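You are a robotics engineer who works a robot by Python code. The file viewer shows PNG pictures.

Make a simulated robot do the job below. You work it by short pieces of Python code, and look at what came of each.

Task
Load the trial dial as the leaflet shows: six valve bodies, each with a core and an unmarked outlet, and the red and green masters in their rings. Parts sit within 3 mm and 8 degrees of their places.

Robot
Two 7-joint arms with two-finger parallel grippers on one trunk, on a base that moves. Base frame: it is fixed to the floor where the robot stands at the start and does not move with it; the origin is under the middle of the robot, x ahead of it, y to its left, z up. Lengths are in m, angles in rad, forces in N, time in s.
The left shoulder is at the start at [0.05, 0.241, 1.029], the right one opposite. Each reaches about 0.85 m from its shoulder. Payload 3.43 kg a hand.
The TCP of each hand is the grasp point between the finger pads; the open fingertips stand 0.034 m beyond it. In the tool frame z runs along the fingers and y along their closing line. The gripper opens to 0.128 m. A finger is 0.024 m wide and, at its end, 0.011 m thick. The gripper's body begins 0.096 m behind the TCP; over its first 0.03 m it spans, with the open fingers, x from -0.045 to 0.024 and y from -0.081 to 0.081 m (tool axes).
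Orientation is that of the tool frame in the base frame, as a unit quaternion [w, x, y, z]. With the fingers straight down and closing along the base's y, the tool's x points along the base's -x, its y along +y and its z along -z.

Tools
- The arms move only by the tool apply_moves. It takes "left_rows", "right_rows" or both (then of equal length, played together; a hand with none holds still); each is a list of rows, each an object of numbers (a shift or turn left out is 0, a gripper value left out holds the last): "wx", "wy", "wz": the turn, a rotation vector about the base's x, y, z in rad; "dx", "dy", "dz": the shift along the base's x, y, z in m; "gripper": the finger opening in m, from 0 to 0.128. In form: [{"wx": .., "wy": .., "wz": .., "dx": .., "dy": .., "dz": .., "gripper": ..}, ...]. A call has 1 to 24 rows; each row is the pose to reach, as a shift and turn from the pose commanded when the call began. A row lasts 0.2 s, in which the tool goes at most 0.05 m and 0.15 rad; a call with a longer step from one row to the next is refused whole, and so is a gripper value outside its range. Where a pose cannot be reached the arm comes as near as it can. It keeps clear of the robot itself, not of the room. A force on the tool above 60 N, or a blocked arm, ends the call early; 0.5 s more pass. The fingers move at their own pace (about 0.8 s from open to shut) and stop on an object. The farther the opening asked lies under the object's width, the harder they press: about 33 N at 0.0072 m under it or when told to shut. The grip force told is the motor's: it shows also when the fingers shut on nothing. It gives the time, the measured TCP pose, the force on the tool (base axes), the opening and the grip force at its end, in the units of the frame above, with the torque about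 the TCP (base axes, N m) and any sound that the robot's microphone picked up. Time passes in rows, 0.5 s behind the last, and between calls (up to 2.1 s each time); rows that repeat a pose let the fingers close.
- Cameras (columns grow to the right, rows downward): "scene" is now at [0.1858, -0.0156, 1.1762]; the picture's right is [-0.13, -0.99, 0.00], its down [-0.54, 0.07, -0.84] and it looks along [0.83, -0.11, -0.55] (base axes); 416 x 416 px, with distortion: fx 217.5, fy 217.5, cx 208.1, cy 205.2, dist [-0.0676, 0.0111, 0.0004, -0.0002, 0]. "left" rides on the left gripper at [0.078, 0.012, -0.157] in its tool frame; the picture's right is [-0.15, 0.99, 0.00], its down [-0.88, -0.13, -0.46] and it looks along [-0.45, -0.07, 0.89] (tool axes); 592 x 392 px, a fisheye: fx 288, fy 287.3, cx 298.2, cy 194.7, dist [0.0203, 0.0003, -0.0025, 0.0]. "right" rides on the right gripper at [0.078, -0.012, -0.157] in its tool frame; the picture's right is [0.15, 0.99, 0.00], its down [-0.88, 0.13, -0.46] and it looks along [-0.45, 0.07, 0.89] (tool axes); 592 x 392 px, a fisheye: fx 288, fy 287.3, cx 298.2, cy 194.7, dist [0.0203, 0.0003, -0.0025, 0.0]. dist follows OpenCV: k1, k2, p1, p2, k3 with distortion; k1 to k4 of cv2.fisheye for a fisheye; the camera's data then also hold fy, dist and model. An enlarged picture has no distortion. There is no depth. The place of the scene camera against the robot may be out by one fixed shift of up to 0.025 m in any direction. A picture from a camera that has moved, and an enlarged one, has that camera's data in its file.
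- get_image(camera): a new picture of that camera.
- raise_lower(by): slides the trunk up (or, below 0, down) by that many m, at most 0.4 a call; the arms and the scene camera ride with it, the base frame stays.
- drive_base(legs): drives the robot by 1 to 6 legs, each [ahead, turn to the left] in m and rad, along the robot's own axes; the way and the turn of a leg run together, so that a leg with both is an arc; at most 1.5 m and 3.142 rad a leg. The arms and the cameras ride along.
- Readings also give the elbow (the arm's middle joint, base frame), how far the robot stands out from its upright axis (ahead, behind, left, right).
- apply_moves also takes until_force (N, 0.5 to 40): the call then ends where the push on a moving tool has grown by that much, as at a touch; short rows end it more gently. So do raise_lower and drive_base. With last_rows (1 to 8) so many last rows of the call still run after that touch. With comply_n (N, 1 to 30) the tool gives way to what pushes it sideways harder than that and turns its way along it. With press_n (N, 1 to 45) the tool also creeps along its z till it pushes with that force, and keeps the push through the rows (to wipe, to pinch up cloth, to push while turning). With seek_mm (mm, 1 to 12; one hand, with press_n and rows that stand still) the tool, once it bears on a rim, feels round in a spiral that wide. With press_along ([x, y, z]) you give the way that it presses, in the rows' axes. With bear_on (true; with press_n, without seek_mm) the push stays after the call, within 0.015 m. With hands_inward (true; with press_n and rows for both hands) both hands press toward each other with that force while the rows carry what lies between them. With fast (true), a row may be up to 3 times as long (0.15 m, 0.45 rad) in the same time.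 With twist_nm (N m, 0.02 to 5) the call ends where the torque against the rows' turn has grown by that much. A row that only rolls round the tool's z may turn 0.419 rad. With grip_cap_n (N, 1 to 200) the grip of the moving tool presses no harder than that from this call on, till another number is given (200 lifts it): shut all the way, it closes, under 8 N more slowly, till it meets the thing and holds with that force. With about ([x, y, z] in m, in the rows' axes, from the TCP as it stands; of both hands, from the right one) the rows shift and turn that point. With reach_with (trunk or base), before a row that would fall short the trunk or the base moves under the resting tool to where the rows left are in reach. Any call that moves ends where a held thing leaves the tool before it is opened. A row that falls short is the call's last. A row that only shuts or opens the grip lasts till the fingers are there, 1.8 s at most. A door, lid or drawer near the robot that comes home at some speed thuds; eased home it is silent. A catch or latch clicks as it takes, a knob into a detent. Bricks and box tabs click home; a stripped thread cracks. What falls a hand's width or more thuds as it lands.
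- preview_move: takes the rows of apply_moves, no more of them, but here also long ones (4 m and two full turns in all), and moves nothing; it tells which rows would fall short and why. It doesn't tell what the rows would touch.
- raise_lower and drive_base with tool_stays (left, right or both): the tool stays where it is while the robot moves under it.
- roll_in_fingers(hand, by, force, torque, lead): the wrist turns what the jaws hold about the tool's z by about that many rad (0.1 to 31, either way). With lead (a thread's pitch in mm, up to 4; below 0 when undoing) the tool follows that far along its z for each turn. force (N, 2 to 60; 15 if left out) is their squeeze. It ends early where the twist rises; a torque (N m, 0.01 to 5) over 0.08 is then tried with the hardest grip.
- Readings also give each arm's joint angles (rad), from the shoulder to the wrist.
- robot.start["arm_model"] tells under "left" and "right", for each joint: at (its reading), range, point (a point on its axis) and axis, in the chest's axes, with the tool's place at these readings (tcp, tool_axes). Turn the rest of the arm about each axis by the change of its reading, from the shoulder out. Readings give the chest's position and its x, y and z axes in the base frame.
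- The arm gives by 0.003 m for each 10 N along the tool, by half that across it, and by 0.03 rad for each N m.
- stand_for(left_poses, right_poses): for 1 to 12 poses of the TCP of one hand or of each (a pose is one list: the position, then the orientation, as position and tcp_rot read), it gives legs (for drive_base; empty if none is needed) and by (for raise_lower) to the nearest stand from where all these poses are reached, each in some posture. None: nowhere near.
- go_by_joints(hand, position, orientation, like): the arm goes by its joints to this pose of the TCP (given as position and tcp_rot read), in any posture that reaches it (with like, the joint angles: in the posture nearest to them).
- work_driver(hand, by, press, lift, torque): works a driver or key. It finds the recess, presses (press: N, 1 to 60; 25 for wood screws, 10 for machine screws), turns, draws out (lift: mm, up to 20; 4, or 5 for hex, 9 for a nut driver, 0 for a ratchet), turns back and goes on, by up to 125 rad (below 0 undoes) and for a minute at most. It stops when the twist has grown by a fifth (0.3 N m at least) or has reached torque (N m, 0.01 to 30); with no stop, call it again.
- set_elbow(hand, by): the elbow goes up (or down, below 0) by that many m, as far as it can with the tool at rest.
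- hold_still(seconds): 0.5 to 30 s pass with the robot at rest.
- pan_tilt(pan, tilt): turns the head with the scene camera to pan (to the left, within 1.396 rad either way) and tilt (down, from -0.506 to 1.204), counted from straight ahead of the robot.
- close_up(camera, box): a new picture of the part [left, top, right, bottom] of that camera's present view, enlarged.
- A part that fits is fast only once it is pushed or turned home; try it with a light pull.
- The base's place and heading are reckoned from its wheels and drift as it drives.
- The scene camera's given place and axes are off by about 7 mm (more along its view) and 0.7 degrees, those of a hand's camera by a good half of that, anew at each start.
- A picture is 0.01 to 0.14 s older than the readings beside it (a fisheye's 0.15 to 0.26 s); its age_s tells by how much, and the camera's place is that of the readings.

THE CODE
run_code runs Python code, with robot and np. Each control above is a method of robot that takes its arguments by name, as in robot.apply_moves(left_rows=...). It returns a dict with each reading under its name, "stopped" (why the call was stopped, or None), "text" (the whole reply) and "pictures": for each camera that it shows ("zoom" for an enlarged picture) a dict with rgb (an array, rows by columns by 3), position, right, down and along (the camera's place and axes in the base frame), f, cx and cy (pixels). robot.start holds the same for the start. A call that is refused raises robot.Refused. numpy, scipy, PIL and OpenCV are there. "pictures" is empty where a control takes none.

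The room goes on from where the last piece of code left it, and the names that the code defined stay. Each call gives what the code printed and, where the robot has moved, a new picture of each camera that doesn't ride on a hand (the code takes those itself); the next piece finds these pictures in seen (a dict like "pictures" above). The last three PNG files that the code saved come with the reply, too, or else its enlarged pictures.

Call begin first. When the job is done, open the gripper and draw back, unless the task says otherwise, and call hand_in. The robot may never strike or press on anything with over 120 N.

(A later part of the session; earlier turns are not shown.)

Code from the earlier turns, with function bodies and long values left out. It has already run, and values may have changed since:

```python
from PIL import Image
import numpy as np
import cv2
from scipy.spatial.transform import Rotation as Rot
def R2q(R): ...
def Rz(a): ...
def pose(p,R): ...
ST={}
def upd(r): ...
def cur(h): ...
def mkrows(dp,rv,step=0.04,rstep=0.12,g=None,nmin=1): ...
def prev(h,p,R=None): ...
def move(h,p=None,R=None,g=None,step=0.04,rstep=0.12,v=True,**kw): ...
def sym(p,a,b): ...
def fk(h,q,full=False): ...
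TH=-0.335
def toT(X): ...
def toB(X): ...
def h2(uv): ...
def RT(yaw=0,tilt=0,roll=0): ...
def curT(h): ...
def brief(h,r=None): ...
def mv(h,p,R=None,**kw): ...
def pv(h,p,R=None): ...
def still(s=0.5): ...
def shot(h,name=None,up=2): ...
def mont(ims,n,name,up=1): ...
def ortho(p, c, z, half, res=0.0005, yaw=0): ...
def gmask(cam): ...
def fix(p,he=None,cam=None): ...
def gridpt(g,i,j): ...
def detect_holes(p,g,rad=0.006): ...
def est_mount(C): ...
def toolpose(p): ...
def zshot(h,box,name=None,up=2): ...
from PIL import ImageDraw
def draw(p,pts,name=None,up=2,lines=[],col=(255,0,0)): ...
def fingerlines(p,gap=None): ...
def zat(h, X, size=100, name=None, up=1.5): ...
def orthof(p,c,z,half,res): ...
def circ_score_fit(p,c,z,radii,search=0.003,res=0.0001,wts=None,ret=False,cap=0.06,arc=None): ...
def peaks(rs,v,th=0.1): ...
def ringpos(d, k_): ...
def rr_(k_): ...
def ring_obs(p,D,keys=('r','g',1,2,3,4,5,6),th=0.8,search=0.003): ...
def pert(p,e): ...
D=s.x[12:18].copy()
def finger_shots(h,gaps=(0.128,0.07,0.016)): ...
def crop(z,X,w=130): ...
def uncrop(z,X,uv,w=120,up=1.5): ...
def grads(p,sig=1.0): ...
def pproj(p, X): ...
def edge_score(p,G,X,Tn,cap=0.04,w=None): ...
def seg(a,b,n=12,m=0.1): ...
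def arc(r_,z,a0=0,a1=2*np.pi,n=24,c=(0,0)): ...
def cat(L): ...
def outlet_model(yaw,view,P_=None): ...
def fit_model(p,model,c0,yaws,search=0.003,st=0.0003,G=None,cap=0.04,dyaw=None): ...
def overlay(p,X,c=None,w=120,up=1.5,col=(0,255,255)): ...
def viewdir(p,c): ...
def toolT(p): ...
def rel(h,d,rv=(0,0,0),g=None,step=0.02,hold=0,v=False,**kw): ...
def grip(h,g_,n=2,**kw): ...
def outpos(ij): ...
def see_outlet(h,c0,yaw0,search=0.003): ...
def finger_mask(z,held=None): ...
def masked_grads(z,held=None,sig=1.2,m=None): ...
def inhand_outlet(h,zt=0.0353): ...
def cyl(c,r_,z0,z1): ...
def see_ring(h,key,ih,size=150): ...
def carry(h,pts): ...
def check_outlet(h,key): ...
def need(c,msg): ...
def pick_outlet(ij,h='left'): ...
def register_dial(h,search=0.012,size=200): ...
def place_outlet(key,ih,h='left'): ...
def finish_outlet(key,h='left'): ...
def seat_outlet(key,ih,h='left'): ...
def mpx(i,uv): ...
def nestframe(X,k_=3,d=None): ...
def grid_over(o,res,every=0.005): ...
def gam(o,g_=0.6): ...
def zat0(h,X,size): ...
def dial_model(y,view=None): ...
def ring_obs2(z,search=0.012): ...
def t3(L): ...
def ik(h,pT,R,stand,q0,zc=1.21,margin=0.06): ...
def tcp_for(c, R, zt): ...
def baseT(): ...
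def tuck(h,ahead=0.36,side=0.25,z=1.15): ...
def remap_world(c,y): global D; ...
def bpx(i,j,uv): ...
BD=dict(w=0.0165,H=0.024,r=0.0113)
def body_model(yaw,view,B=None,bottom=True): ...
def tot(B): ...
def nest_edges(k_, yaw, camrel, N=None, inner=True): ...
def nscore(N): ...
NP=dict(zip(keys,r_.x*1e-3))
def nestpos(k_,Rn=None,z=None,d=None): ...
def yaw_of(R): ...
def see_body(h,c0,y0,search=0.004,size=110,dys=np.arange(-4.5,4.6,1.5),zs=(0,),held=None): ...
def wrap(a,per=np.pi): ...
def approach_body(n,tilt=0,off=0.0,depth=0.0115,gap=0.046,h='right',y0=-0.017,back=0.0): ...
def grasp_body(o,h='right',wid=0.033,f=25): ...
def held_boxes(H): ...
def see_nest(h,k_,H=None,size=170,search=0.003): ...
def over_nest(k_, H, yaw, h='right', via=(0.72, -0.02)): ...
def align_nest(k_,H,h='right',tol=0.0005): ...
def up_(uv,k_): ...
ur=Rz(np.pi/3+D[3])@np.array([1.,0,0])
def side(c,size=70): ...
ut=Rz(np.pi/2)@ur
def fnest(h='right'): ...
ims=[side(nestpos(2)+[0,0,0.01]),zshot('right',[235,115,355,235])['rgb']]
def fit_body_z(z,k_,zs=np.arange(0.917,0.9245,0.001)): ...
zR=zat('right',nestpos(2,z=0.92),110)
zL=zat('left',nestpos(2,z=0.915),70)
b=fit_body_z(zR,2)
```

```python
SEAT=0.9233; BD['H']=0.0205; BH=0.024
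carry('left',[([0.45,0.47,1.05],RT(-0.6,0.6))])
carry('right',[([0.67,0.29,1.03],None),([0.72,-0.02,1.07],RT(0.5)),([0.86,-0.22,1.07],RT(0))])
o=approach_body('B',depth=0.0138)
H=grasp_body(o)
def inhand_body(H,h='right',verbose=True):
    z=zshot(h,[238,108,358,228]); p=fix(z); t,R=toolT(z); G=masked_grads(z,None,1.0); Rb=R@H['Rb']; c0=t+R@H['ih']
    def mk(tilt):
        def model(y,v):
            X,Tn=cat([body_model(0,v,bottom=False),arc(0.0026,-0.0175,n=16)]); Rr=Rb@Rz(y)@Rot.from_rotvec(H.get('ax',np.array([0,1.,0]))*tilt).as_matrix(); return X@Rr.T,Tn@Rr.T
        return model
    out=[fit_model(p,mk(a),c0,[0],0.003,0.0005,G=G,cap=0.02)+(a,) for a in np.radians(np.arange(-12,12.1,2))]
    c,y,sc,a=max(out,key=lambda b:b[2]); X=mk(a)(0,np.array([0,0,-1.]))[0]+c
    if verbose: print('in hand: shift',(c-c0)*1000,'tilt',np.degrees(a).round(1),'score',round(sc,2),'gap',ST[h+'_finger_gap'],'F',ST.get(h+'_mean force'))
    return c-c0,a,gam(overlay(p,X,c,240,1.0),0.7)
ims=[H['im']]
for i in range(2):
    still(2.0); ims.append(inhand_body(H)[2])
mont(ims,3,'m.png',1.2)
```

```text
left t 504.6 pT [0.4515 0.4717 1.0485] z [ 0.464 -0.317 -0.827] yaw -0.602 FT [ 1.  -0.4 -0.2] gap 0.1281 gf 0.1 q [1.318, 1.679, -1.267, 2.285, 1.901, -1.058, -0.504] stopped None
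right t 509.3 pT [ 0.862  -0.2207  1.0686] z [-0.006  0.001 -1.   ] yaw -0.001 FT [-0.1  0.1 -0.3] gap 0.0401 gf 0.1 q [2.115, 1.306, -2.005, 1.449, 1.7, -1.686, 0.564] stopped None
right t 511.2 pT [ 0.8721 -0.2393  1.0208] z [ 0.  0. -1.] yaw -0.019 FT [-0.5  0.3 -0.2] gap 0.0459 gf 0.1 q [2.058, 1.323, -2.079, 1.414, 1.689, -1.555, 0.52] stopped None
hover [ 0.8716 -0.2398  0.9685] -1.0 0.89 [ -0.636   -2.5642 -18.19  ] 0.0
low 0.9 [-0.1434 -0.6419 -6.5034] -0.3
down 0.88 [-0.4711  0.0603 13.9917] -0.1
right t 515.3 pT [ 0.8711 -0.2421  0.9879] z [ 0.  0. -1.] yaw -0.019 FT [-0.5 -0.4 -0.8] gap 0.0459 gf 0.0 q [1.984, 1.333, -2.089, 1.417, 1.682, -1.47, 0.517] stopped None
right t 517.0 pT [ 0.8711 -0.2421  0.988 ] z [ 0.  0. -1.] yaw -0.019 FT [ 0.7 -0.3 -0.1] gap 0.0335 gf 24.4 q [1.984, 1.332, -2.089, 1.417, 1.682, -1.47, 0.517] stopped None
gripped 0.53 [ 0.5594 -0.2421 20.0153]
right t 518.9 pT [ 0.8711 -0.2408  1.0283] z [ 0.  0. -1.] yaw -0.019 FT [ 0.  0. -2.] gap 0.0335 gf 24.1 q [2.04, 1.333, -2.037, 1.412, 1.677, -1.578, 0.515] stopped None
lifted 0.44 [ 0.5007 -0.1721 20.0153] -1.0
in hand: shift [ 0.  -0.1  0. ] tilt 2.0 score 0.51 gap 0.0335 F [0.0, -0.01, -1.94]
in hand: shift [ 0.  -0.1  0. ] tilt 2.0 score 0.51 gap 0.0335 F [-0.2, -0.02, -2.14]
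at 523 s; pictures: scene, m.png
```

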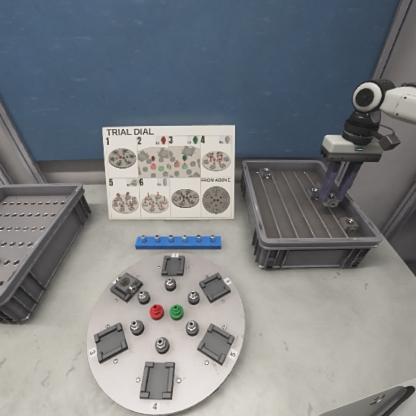

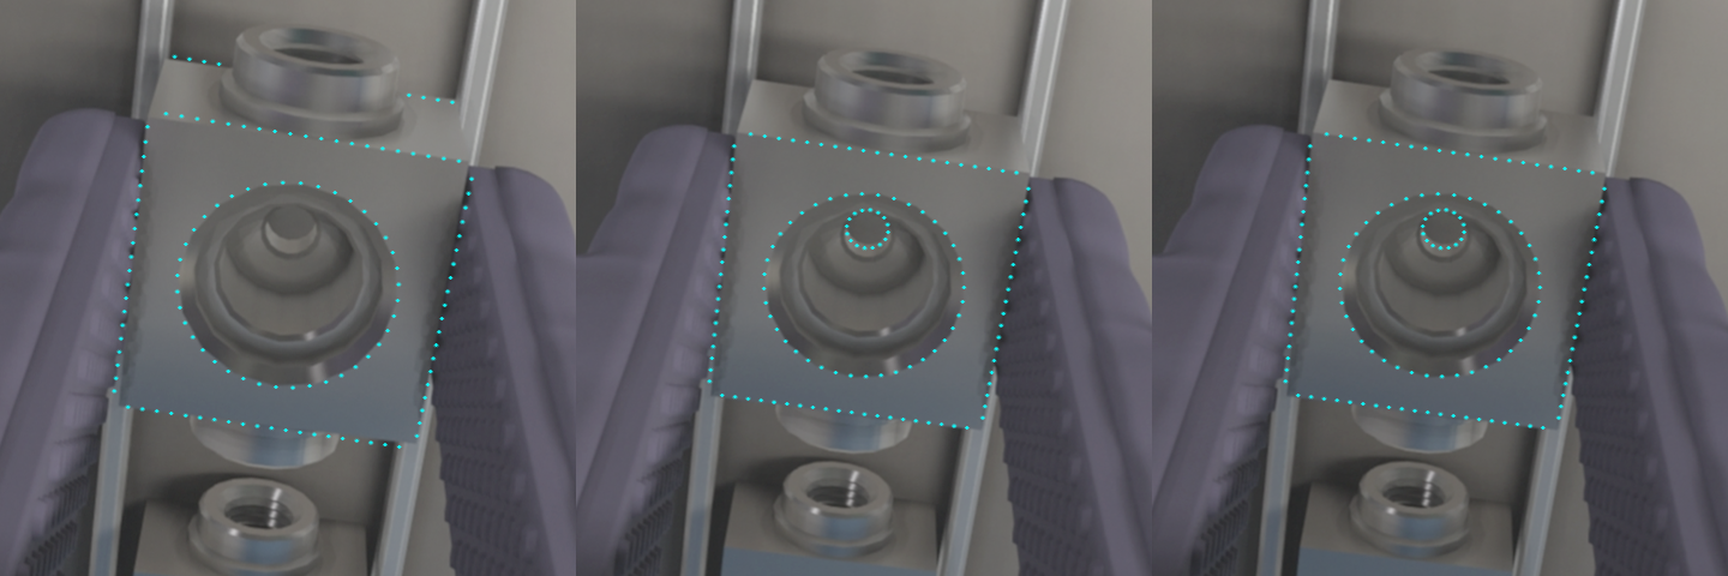

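```python
def over_nest(k_,H,yaw,h='right',via=(0.72,-0.02)):
    Rt=Rz(yaw+D[3])@H['Rb'].T; R=Rz(TH)@Rt; c=nestpos(k_); p=c+[0,0,BH+0.007]-Rt@H['ih']; p0=curT(h)
    R0=cur(h)[1]; Rm=Rot.from_rotvec(Rot.from_matrix(R@R0.T).as_rotvec()/2).as_matrix()@R0
    carry(h,[([p0[0],p0[1],max(p0[2],1.06)],None),([via[0],via[1],1.07],Rm),(p+[0,0,0.06],R)]); mv(h,p,R,step=0.015); still()
def see_nest2(h,k_,H):
    o=see_nest(h,k_,H); Rb=o['R']@H['Rb']; top=o['t']+o['R']@H['ih']; o['err']=np.r_[(o['c']-(top-Rb[:,2]*0.02))[:2],SEAT+(o['c'][2]-nestpos(k_)[2])-top[2]]; return o
over_nest(3,H,2*np.pi/3)
d,a,im0=inhand_body(H)
n_=see_nest2('right',3,H); print(n_['sc'],(n_['c']-nestpos(3))*1000,n_['err']*1000,np.degrees(n_['dy']),n_['up'])
carry('left',[([0.47,0.44,0.98],RT(-0.9,0.85))]); still()
mont([im0,n_['im'],cv2.resize(gam(side(nestpos(3)+[0,0,0.015]),0.75),(480,480))],3,'m.png',1.25)
```

```text
right t 528.1 pT [0.5536 0.2913 1.0192] z [-0.     0.004 -1.   ] yaw 2.088 FT [-0.8  0.9 -1.5] gap 0.0335 gf 24.2 q [1.855, -0.005, -1.768, 1.592, 1.855, -1.368, -0.105] stopped None
right t 529.6 pT [0.5559 0.2906 0.9573] z [-0.     0.004 -1.   ] yaw 2.088 FT [ 0.1  0.3 -1.7] gap 0.0335 gf 24.2 q [1.749, -0.023, -1.864, 1.593, 1.749, -1.269, -0.082] stopped None
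in hand: shift [0.1 0.  0. ] tilt 2.0 score 0.64 gap 0.0335 F [-0.01, 0.22, -2.18]
0.3822455486480242 [-3.   3.3 -1. ] [ -2.1253   1.9597 -16.2498] 0.13523164868274193 [ 0.0004 -0.0036  1.    ]
left t 531.3 pT [0.4711 0.4401 0.9794] z [ 0.471 -0.589 -0.657] yaw -0.897 FT [0.6 0.4 0.3] gap 0.1281 gf 0.0 q [1.154, 1.569, -1.484, 2.093, 2.241, -0.806, -1.244] stopped None
at 532 s; pictures: scene, m.png
```

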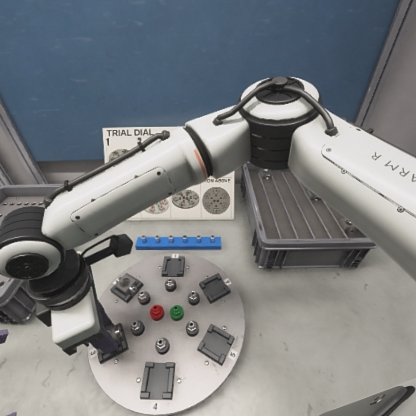

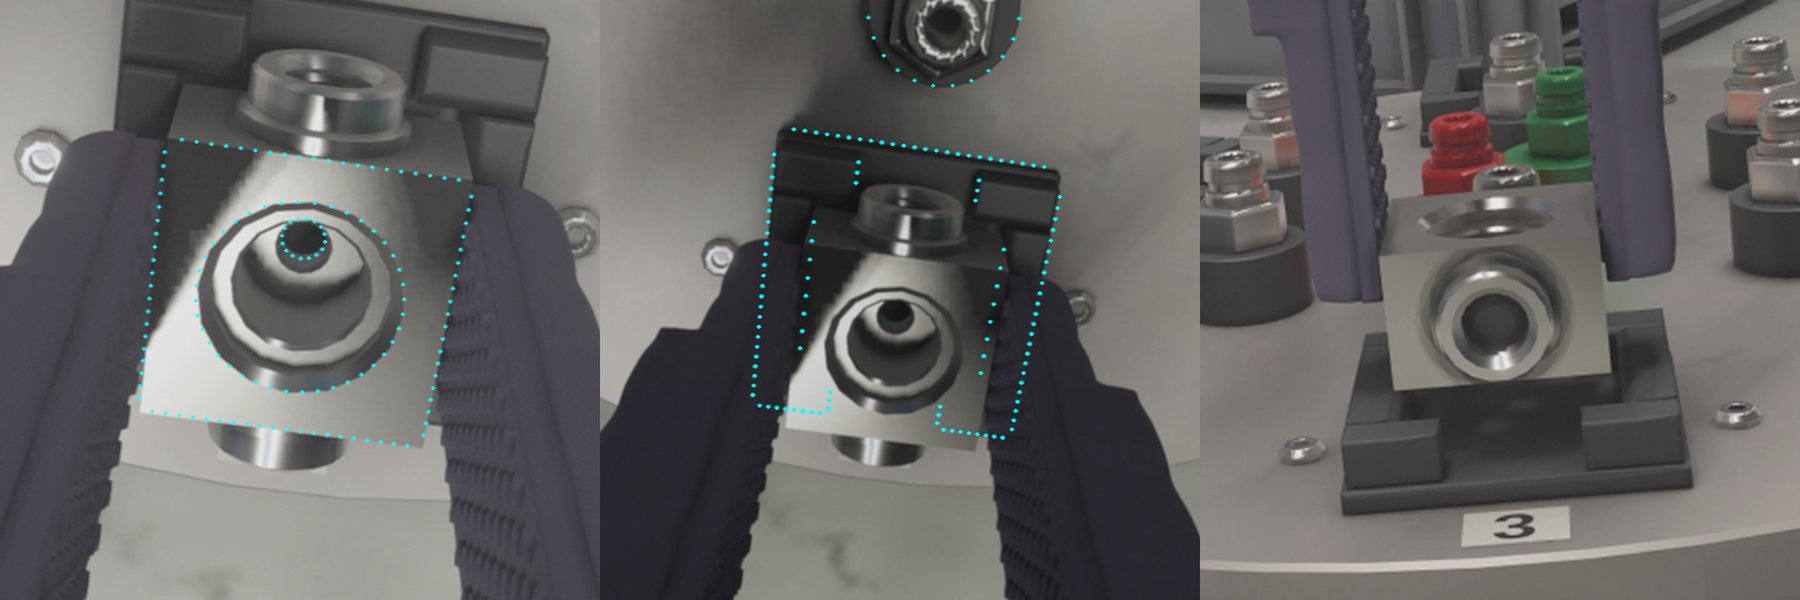

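```python
BH=0.022
n_=see_nest('right',3,H,search=0.007); print(n_['sc'],(n_['c']-nestpos(3))*1000,n_['err']*1000)
zL=zat('left',nestpos(3)+[0,0,0.005],110); p=fix(zL); cam=toT(p['position'])
def mdl(y,v):
    X,Tn=cat([nest_edges(k_,y,cam-D[:3]) for k_ in (3,)]+[arc(0.0128,0,n=24,c=ringpos(np.r_[0,0,0,y,D[4],D[5]],j)) for j in (2,4)]); return X,Tn
c,y,sc=fit_model(p,mdl,D[:3],[D[3]],0.007,0.0004,G=grads(zL,1.0)); print('left cam',(c-D[:3])*1000,sc)
zR=zshot('right',[200,70,400,270])
mont([gam(n_['im'],0.7),cv2.resize(gam(overlay(p,mdl(y,0)[0]+c,nestpos(3),296,1.0),0.7)[::-1,::-1],(480,480)),cv2.resize(gam(zR['rgb'],0.7),(480,480))],3,'m.png',1.25)
print(ST['text'])
```

```text
0.3814428014510098 [-3.16  3.26 -1.  ] [ -2.2797   1.9203 -12.5455]
left cam [ 1.32 -4.12  0.  ] 0.648878943589179
time: 531.8
left_position: [0.5896, 0.261, 0.9796]
left_tcp_rot: [0.338, 0.525, 0.744, -0.238]
left_contact_force: [-0.3, -0.1, 0.3]
left_mean force: [-0.12, -0.34, -0.08]
left_torque: [0.0, -0.01, 0.03]
left_finger_gap: 0.1281
left_gripper_force: 0.1
left_joint angles: [1.155, 1.571, -1.482, 2.094, 2.238, -0.806, -1.241]
left_elbow: [0.2591, 0.5317, 1.2234]
right_position: [0.62, 0.0921, 0.956]
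right_tcp_rot: [-0.002, 0.769, -0.64, -0.001]
right_contact_force: [-1.3, -0.8, -2.3]
right_mean force: [0.07, -0.03, -2.34]
right_torque: [-0.03, 0.0, -0.05]
right_finger_gap: 0.0335
right_gripper_force: 23.8
right_joint angles: [1.749, -0.021, -1.862, 1.593, 1.749, -1.269, -0.082]
right_elbow: [0.6285, -0.1973, 1.2812]
trunk travel left (down, up): [-0.397, 0.004]
robot x, y, heading: [0.25, -0.0216, 0.111]
stands out: [0.447, 0.28, 0.611, 0.295]
chest position: [0.2514, -0.0232, 1.2283]
chest axes: [[0.9942, 0.1074, -0.0001], [-0.1074, 0.9942, 0.0], [0.0001, 0.0, 1.0]]
head pan, tilt: [-0.45, 0.698]
stops so far: 1
at 532 s; pictures: m.png
```

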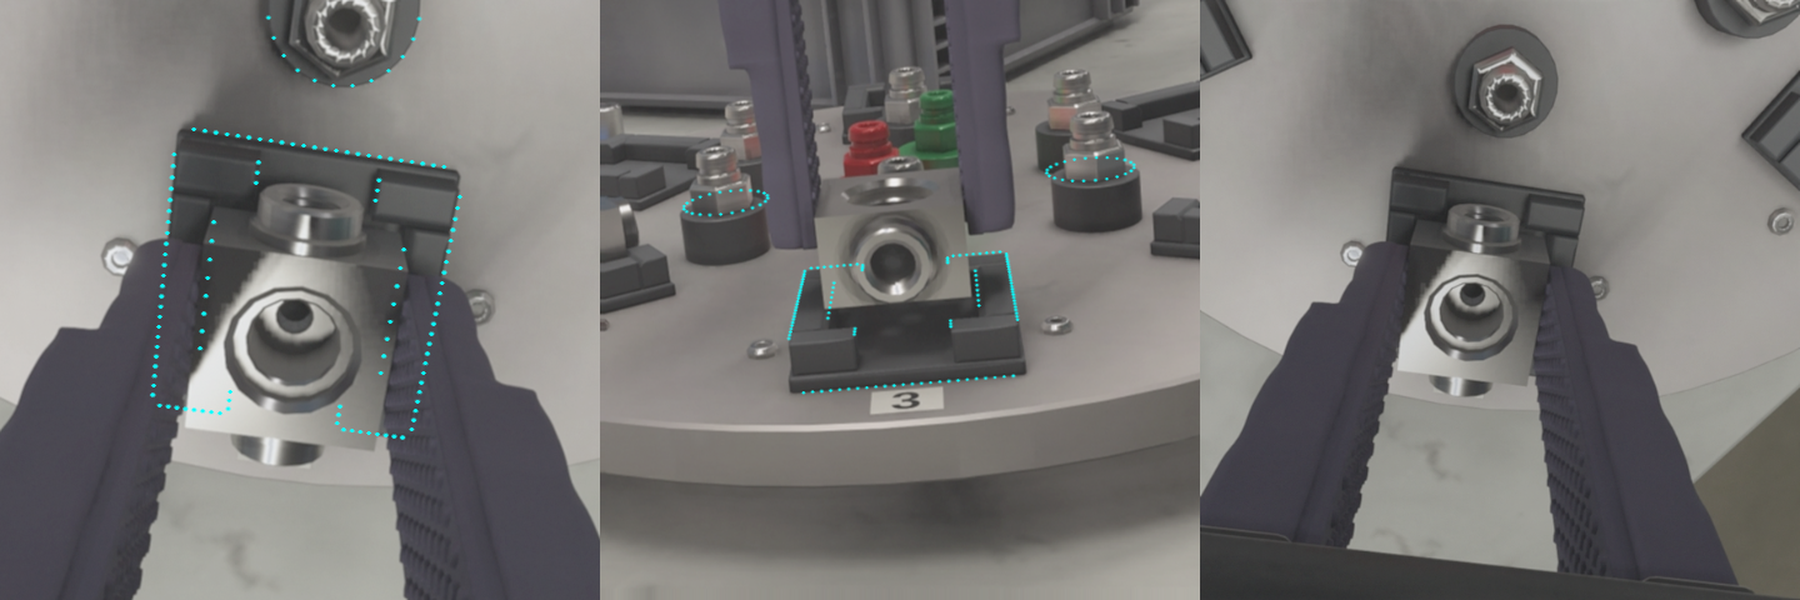

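```python
def see_nest(h,k_,H=None,size=190,search=0.006):
    c0=nestpos(k_); z=zat(h,c0,size); p=fix(z); t,R=toolT(z); G=masked_grads(z,held_boxes(H) if H else None,1.0); cam=toT(p['position'])
    def model(y,view):
        d_=np.r_[0,0,0,y,D[4],D[5]]; L=[nest_edges(k_,y,cam-D[:3])]*2
        for j in ('r','g',1,2,3,4,5,6):
            if np.linalg.norm(ringpos(D,j)-c0)<0.11: L.append(arc(0.0143 if j in('r','g') else 0.0128,0,n=32,c=ringpos(d_,j)))
        a=(k_-1)*np.pi/3+y
        for s_ in(1,-1): L.append(arc(0.0037,NP['zb']+0.0008,n=12,c=Rz(a)@np.array([NP['Rn'],s_*0.0355,0])))
        X,Tn=cat(L); X=X-Rz(a)@np.array([NP['Rn'],0,NP['zt']]); uv=pproj(p,X+c0); ok=(uv>15).all(1)&(uv<577).all(1); return X[ok],Tn[ok]
    b0=fit_model(p,model,c0,[D[3]],search,0.0004,G=G,cap=0.04); d=viewdir(p,b0[0]); d=d/abs(d[2])
    out=[fit_model(p,model,b0[0]-d*dz,[D[3]],0.0006,0.0003,G=G,cap=0.04) for dz in np.arange(-0.003,0.0031,0.0005)]
    sc_=np.array([b[2] for b in out]); w=np.exp((sc_-sc_.max())/0.004-0.5*(np.arange(-3,3.1,.5)/1.5)**2); w/=w.sum()
    c=np.sum([b[0]*w_ for b,w_ in zip(out,w)],0); o=dict(c=c,sc=sc_.max(),t=t,R=R,im=gam(overlay(p,model(D[3],0)[0]+c,c,240,1.0),0.75))
    if H:
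        Rb=R@H['Rb']; top=t+R@H['ih']; o['err']=np.r_[(c-(top-Rb[:,2]*0.02))[:2],SEAT+(c[2]-c0[2])-top[2]]
        a=np.arctan2(Rb[1,0],Rb[0,0]); o['dy']=wrap((k_-1)*np.pi/3+D[3]-a); o['up']=Rb[:,2]
    return o
def align_nest(k_,H,h='right',tol=0.0006):
    for it in range(4):
        n_=see_nest(h,k_,H); e=n_['err']; print('nest',k_,round(n_['sc'],2),(n_['c']-nestpos(k_))*1000,e*1000,np.degrees(n_['dy']).round(2),n_['up'])
        need(n_['sc']>0.2 and np.abs(e[:2]).max()<0.007,'nest not found')
        if np.linalg.norm(e[:2])<tol and abs(n_['dy'])<0.012: break
        rel(h,[e[0]*0.8,e[1]*0.8,-0.0012 if e[2]<-0.0105 else 0],rv=[0,0,n_['dy'] if abs(n_['dy'])>0.008 else 0],about=[float(x) for x in toB(n_['R']@H['ih'])]); still()
    return n_
n_=align_nest(3,H); s0=side(nestpos(3)+[0,0,0.015])
r=rel('right',[0,0,n_['err'][2]-0.003],step=0.001,until_force=5); print(r['stopped']); still(); brief('right'); print(ST['right_mean force'])
n2=see_nest('right',3,H); print(n2['err']*1000); d,a,im0=inhand_body(H)
mont([cv2.resize(gam(s0,.75),(480,480)),im0,cv2.resize(gam(side(nestpos(3)+[0,0,0.015]),.75),(480,480))],3,'m.png',1.25)
```

```text
nest 3 0.39 [-3.1523  3.21   -0.4324] [ -2.2723   1.8721 -15.6827] 0.14 [ 0.0005 -0.0036  1.    ]
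nest 3 0.43 [-1.5643  2.8921 -1.7619] [ -0.5449   0.2055 -13.9442] 0.18 [ 0.0004 -0.0042  1.    ]
stopped in row 7 (right hand): the force on the tool changed by as much as was asked; the commanded pose now lies on the row's line, as far along as the tool got
right t 535.2 pT [0.5545 0.2916 0.9528] z [ 0.004  0.005 -1.   ] yaw 2.090 FT [ 0.8 -2.  -0.7] gap 0.0335 gf 23.7 q [1.738, -0.033, -1.868, 1.581, 1.738, -1.269, -0.084] stopped None
[-0.08, -1.25, -1.01]
[ -1.306    0.0838 -10.4754]
in hand: shift [ 0.1 -0.1  0. ] tilt 2.0 score 0.63 gap 0.0335 F [-0.08, -1.25, -1.01]
at 535 s; pictures: scene, m.png
```

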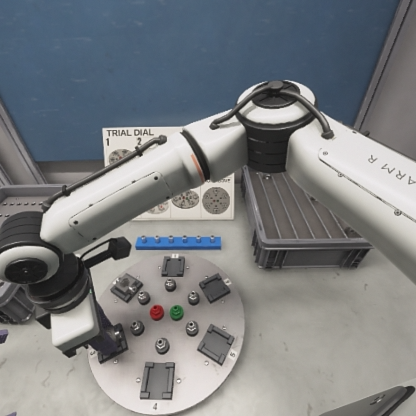

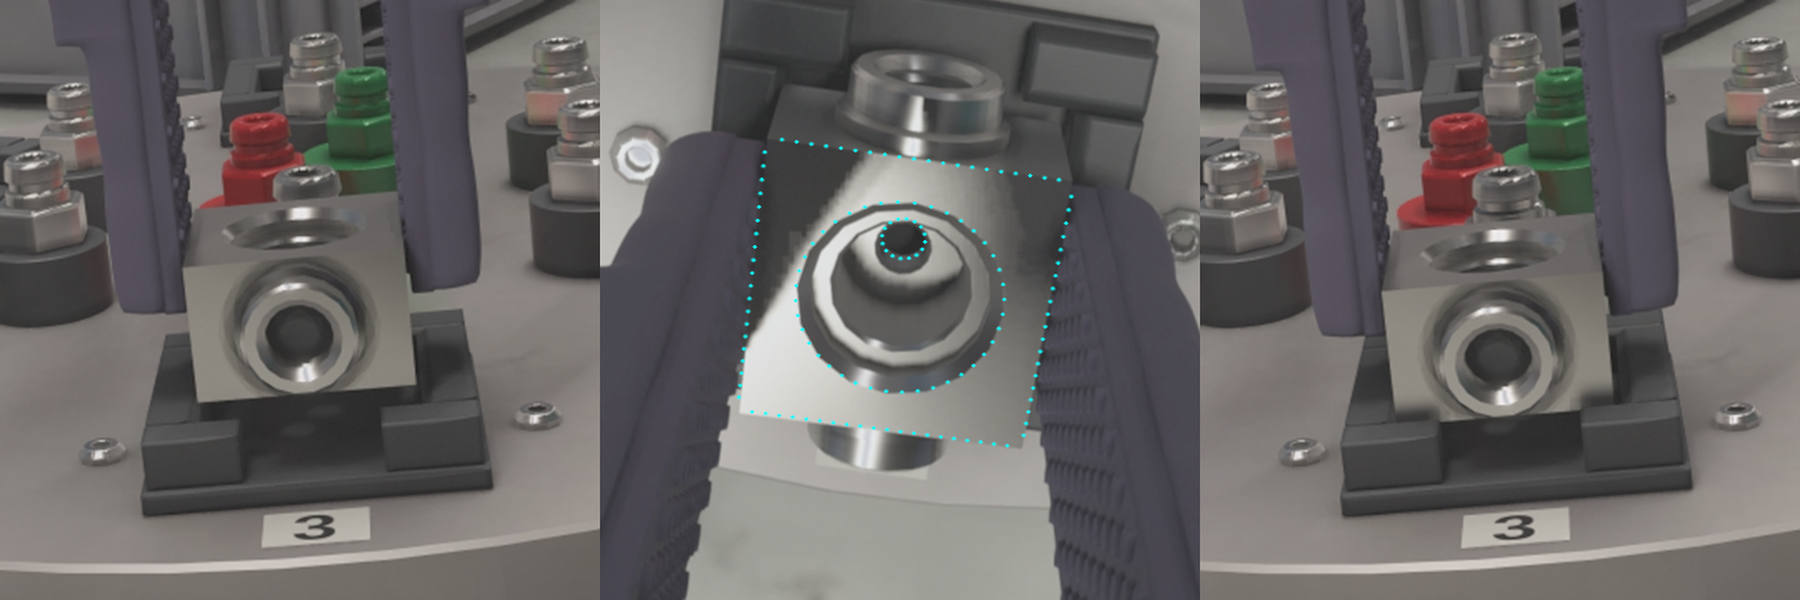

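```python
def fT(h='right'): return toT(ST.get(h+'_mean force'))
def top_z(H,h='right'): p,R=cur(h); return toT(p+R@H['ih'])[2]
F=fT(); d=F[:2]/np.linalg.norm(F[:2])*0.0008
rel('right',[d[0],d[1],0]); still(); print(fT(),top_z(H))
r=rel('right',[0,0,-0.013],step=0.001,until_force=5); print(r['stopped'],toT(r['right_contact_force'])); still(); brief('right'); print(fT(),top_z(H))
n2=see_nest('right',3,H); print(n2['err']*1000); d,a,im0=inhand_body(H)
mont([cv2.resize(im0,(592,592)),gam(side(nestpos(3)+[0,0,0.008],60),.6)],2,'m.png',1.4)
```

```text
[ 1.5272 -1.4061 -0.07  ] 0.932686071371272
stopped in row 10 (right hand): the force on the tool changed by as much as was asked; the commanded pose now lies on the row's line, as far along as the tool got [ 0.5792 -0.7513 -2.5   ]
right t 539.1 pT [0.5554 0.2912 0.9454] z [ 0.001  0.004 -1.   ] yaw 2.090 FT [ 0.5 -1.7 -0.5] gap 0.0335 gf 24.3 q [1.724, -0.035, -1.876, 1.58, 1.726, -1.264, -0.082] stopped None
[-0.0801 -1.595  -1.52  ] 0.9253841056098204
[-1.3523  1.0875 -3.748 ]
in hand: shift [0.1 0.  0. ] tilt 2.0 score 0.62 gap 0.0335 F [-0.6, -1.48, -1.52]
at 539 s; pictures: scene, m.png
```

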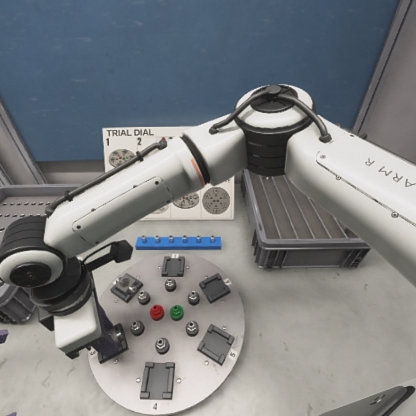

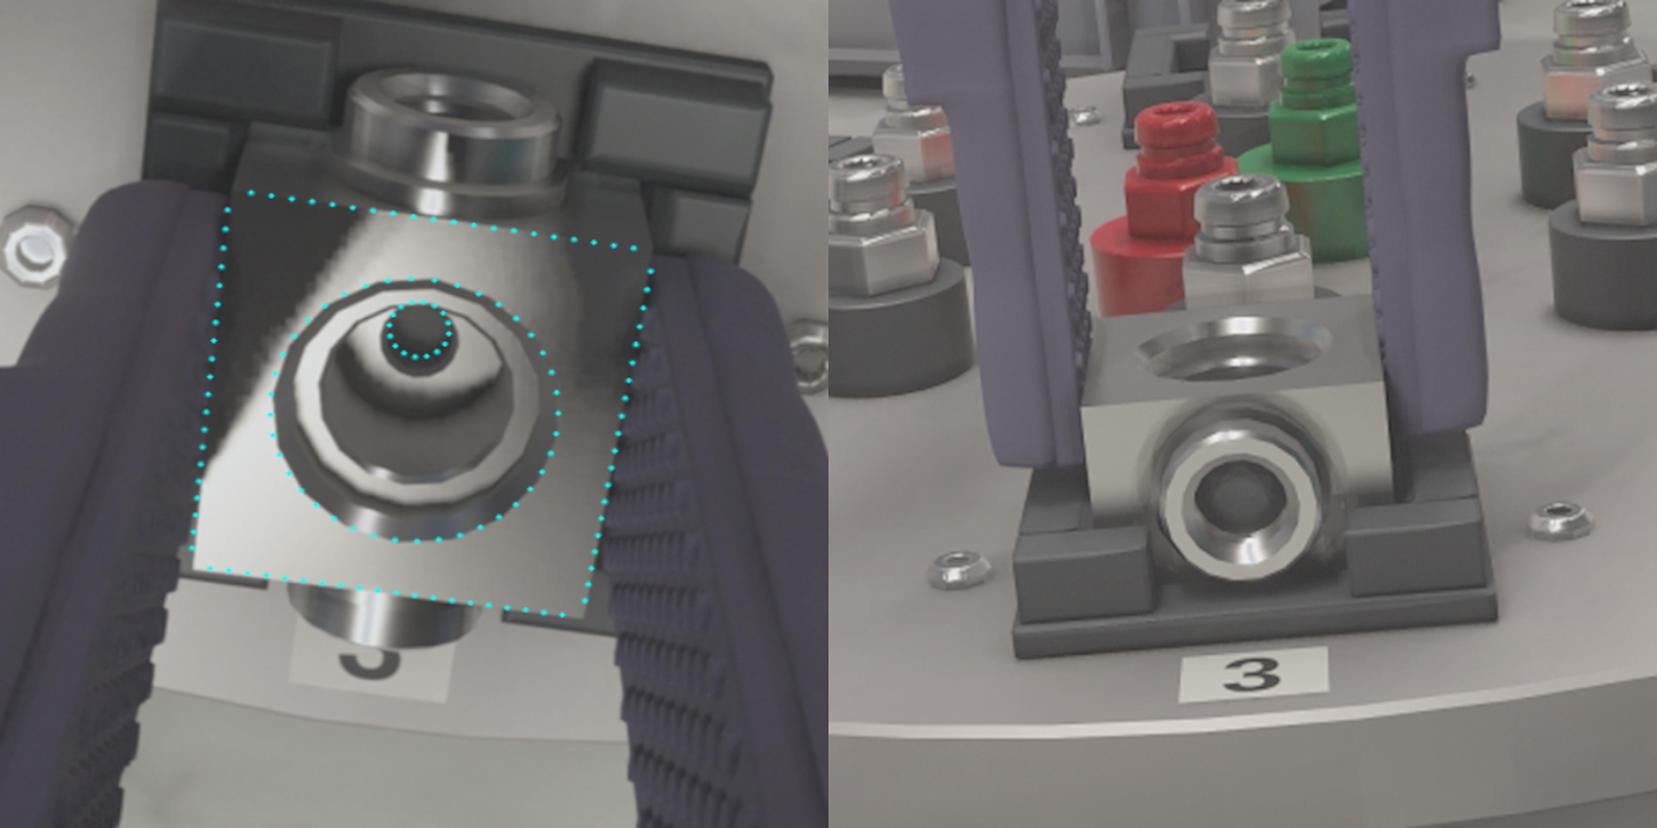

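```python
def settle(H,h='right',fmax=2.5,n=8):
    for i in range(n):
        F=fT(h); d=np.clip(F[:2]*0.0002,-0.0005,0.0005)
        rel(h,[d[0],d[1],-0.001],step=0.0006); still(); print(fT(h),round(top_z(H,h),4))
        if fT(h)[2]>fmax: return True
    return False
ok=settle(H); print(ok)
d,a,im0=inhand_body(H)
mont([cv2.resize(im0,(592,592)),gam(side(nestpos(3)+[0,0,0.008],60),.6)],2,'m.png',1.4)
```

```text
[ 2.3504 -1.003  -0.17  ] 0.9254
[ 0.8601 -0.7065  2.54  ] 0.9254
True
in hand: shift [0.1 0.  0. ] tilt 2.0 score 0.62 gap 0.0335 F [0.58, -0.95, 2.54]
at 541 s; pictures: scene, m.png
```

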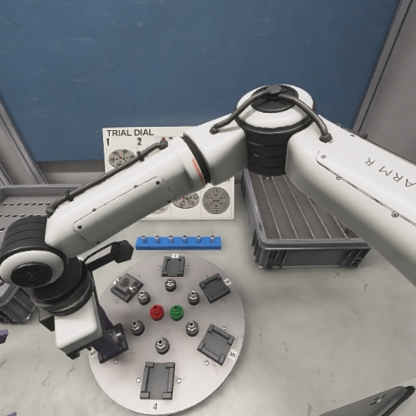

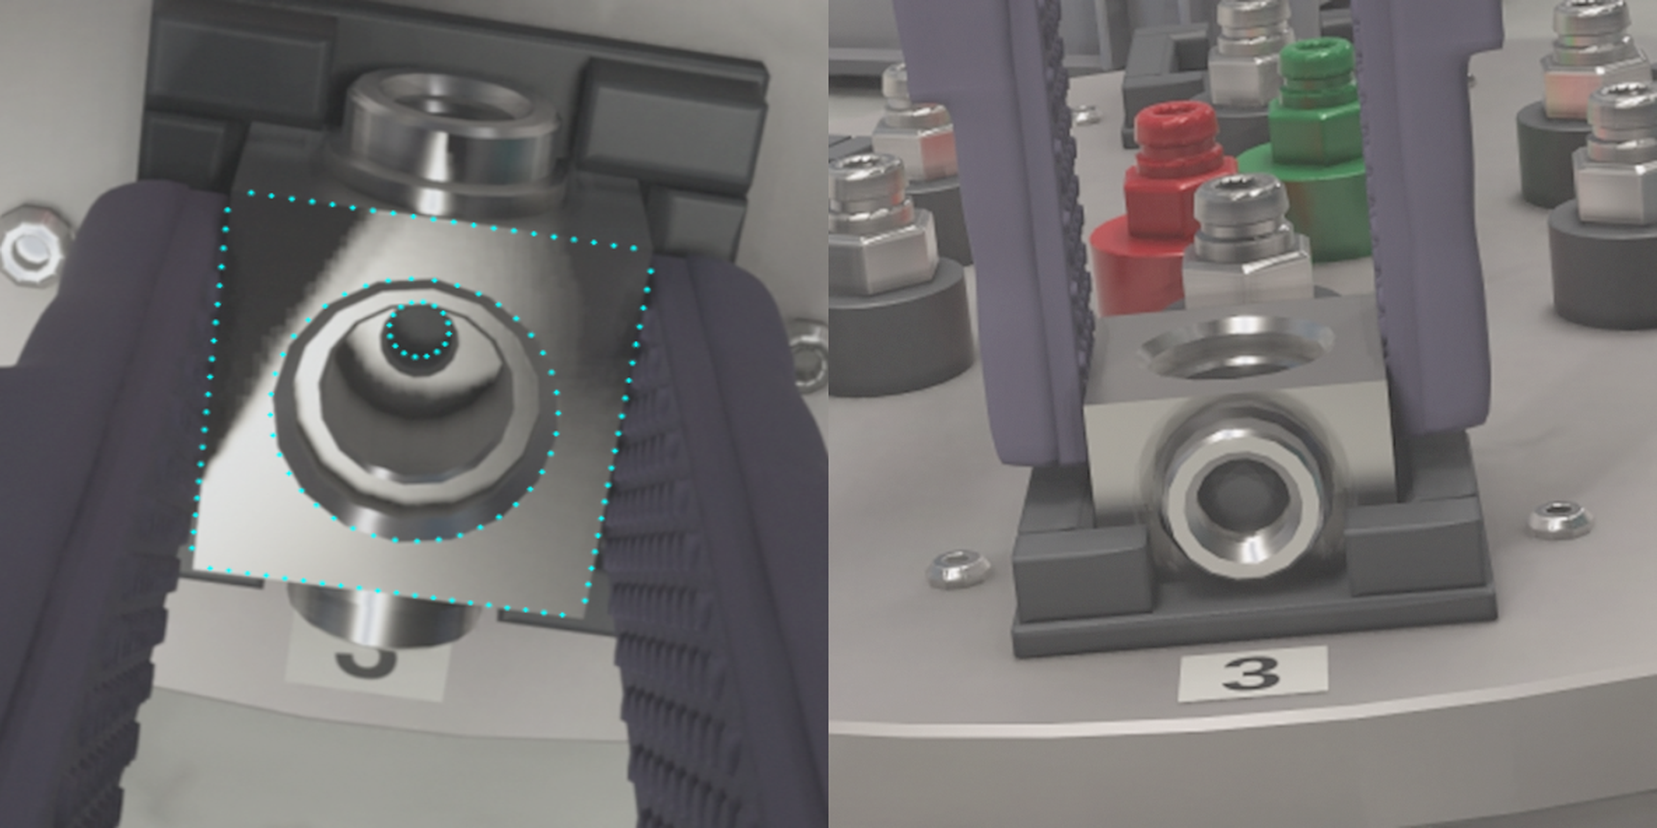

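```python
zL=zat('left',nestpos(3)+[0,0,0.012],70); pL=fix(zL); zR=zshot('right',[238,108,358,228]); t,R=toolT(zR)
top=t+R@H['ih']; Rb=R@H['Rb']
Xb=np.vstack([body_model(0,None,bottom=False)[0]]+[seg([.0165,s_*.0165,0],[.0165,s_*.0165,-.0206],10,0)[0] for s_ in(1,-1)])@Rb.T+top
Xf=np.vstack([seg([x0,s_*0.01675,0.034],[x1,s_*y1,z1],10,0)[0] for s_ in(1,-1) for x0,x1,y1,z1 in[(-.012,.012,.01675,.034),(-.012,-.012,.027,.034),(-.012,-.012,.01675,0.0)]])@R.T+t
Xn=nest_edges(3,D[3],toT(pL['position'])-D[:3])[0]+D[:3]
im=Image.fromarray(gam(zL['rgb'],.6)).resize((1184,1184),Image.LANCZOS); dr=ImageDraw.Draw(im)
for X,col in [(Xb,(0,255,255)),(Xf,(255,255,0)),(Xn,(255,0,255))]:
    for u,v in (pproj(pL,X)+.5)*2-.5: dr.ellipse([u-2,v-2,u+2,v+2],fill=col)
im.rotate(180).save('a.png'); print(toT(pL['position']),top,t,curT('right'))
```

```text
[0.3701 0.5846 1.0298] [0.5548 0.2924 0.9256] [0.5544 0.2927 0.9456] [0.5551 0.291  0.9454]
at 541 s; pictures: a.png
```

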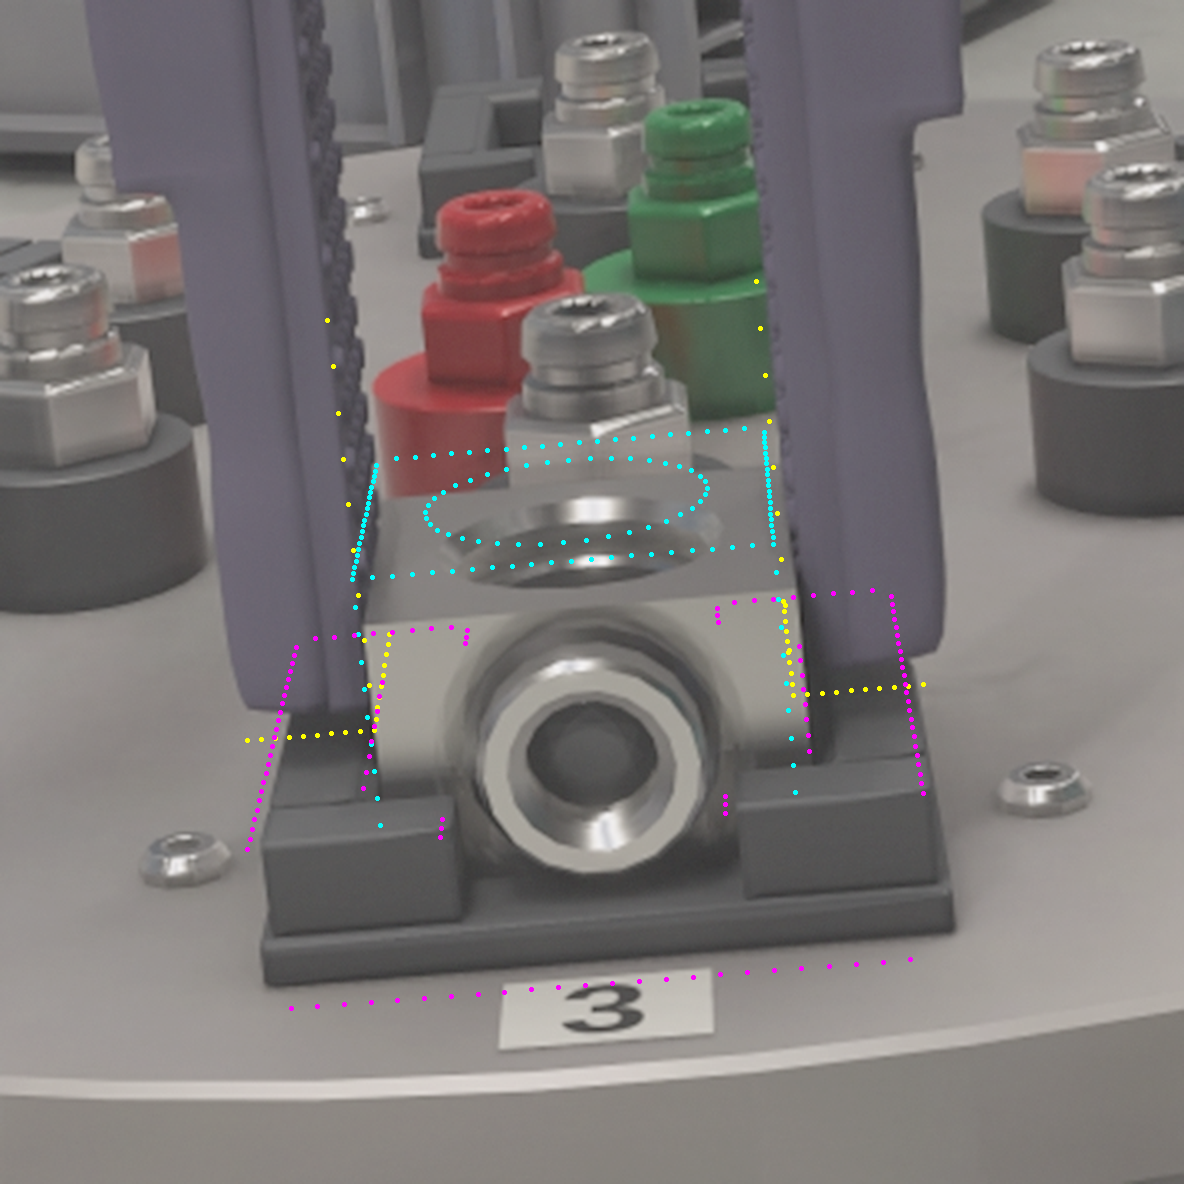

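```python
BD.update(w=0.017,r=0.0119,H=0.021); BH=0.021; BTOP=0.9632; SEAT=0.9198
def release_body(k_,h='right'):
    rel(h,[0,0,0.001]); grip(h,0.042,2); need(ST[h+'_finger_gap']>0.04,'not open'); rel(h,[0,0,0.045],step=0.01); still()
    return check_body(k_,h)
def check_body(k_,h='right'):
    n_=see_nest(h,k_,None); z=zat(h,nestpos(k_,z=SEAT),110); p=fix(z); G=masked_grads(z,None,1.0); c0=n_['c']+[0,0,SEAT-nestpos(k_)[2]]
    b0=fit_model(p,lambda y,v:body_model(y,v,bottom=False),c0,(k_-1)*np.pi/3+D[3]+np.radians(np.arange(-3,3.1,1.5)),0.004,0.0004,G=G,cap=0.02); d=viewdir(p,b0[0]); d/=abs(d[2])
    b=max([fit_model(p,lambda y,v:body_model(y,v,bottom=False),b0[0]-d*dz,[b0[1]],0.0004,0.0002,G=G,cap=0.02) for dz in np.arange(-0.004,0.0081,0.001)],key=lambda b:b[2])
    print('body',k_,'offset from nest mm',(b[0]-c0)*1000,'yaw',np.degrees(b[1]-(k_-1)*np.pi/3-D[3]).round(1),'score',round(b[2],2))
    return gam(overlay(p,body_model(b[1],viewdir(p,b[0]),bottom=False)[0]+b[0],b[0],240,1.0),0.7)
im=release_body(3)
mont([cv2.resize(im,(592,592)),gam(side(nestpos(3)+[0,0,0.008],60),.6)],2,'m.png',1.2)
carry('left',[([0.44,0.50,1.08],RT(-0.5,0.4))])
```

```text
body 3 offset from nest mm [-0.48  0.76  0.  ] yaw -0.0 score 0.97
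left t 546.5 pT [0.4402 0.4997 1.0788] z [ 0.347 -0.182 -0.92 ] yaw -0.496 FT [ 0.2  0.3 -0.4] gap 0.1281 gf 0.1 q [1.382, 1.588, -1.126, 2.232, 1.84, -1.381, -0.278] stopped None
at 546 s; pictures: scene, m.png
```

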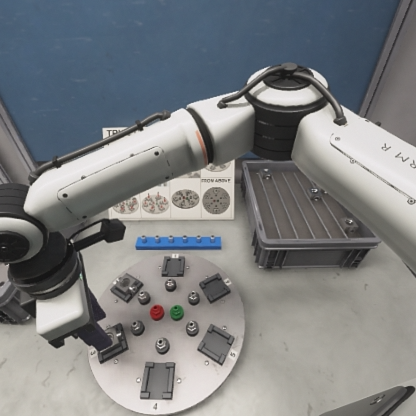

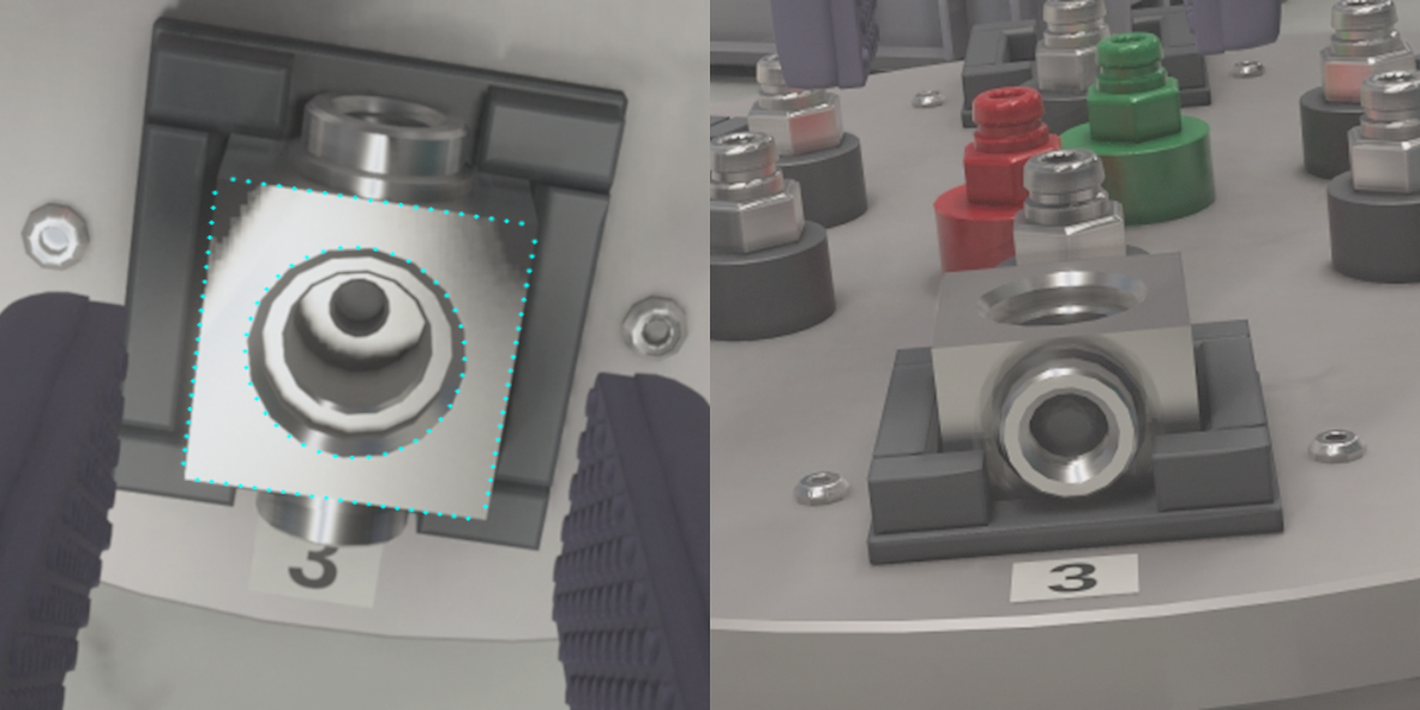

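```python
print('0:',pv('right',nestpos(4)+[0,0,0.04],RT(0.0)))
carry('right',[([0.57,0.27,1.04],None),([0.72,-0.02,1.07],RT(1.0)),([0.90,-0.22,1.06],RT(0))])
o=approach_body('D',depth=0.0112)
H=grasp_body(o,wid=0.034); d,a,im0=inhand_body(H)
mont([o['im'],im0],2,'m.png',1.2)
```

```text
0: every row is in reach
right t 552.0 pT [ 0.8996 -0.2189  1.0616] z [-0.003 -0.007 -1.   ] yaw -0.001 FT [-0.9  1.  -1.3] gap 0.0419 gf 0.1 q [2.026, 1.185, -2.005, 1.246, 1.728, -1.621, 0.471] stopped None
right t 554.3 pT [ 0.9511 -0.2377  1.0179] z [ 0.004  0.001 -1.   ] yaw -0.015 FT [-0.2  0.9  0.1] gap 0.0458 gf 0.0 q [1.85, 1.044, -2.014, 0.897, 1.805, -1.501, 0.271] stopped None
hover [ 0.9526 -0.2398  0.9632] -1.0 0.85 [  1.6718  -1.5112 -19.6336] -0.1
low 0.84 [ 0.6589  0.5256 -4.8086] -0.0
down 0.82 [-0.5158 -0.1344 10.9501] -0.1
right t 558.1 pT [ 0.9533 -0.2401  0.9861] z [ 0.004  0.003 -1.   ] yaw -0.013 FT [-0.   0.1  0. ] gap 0.0458 gf 0.1 q [1.773, 1.038, -2.0, 0.88, 1.813, -1.438, 0.26] stopped None
right t 559.8 pT [ 0.9534 -0.2402  0.9861] z [ 0.002  0.    -1.   ] yaw -0.023 FT [0.3 0.7 0.2] gap 0.0336 gf 23.6 q [1.773, 1.038, -2.0, 0.88, 1.813, -1.44, 0.269] stopped None
gripped 0.5 [ 0.4859 -0.0318 23.2851]
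right t 561.7 pT [ 0.9543 -0.2405  1.0257] z [ 0.002  0.    -1.   ] yaw -0.023 FT [ 0.9 -0.  -2.8] gap 0.0336 gf 23.4 q [1.843, 1.035, -1.972, 0.867, 1.784, -1.531, 0.267] stopped None
lifted 0.54 [ 0.405   0.0508 23.2855] -0.2
in hand: shift [0. 0. 0.] tilt 2.0 score 0.52 gap 0.0336 F [-0.27, -0.24, -2.01]
at 562 s; pictures: scene, m.png
```

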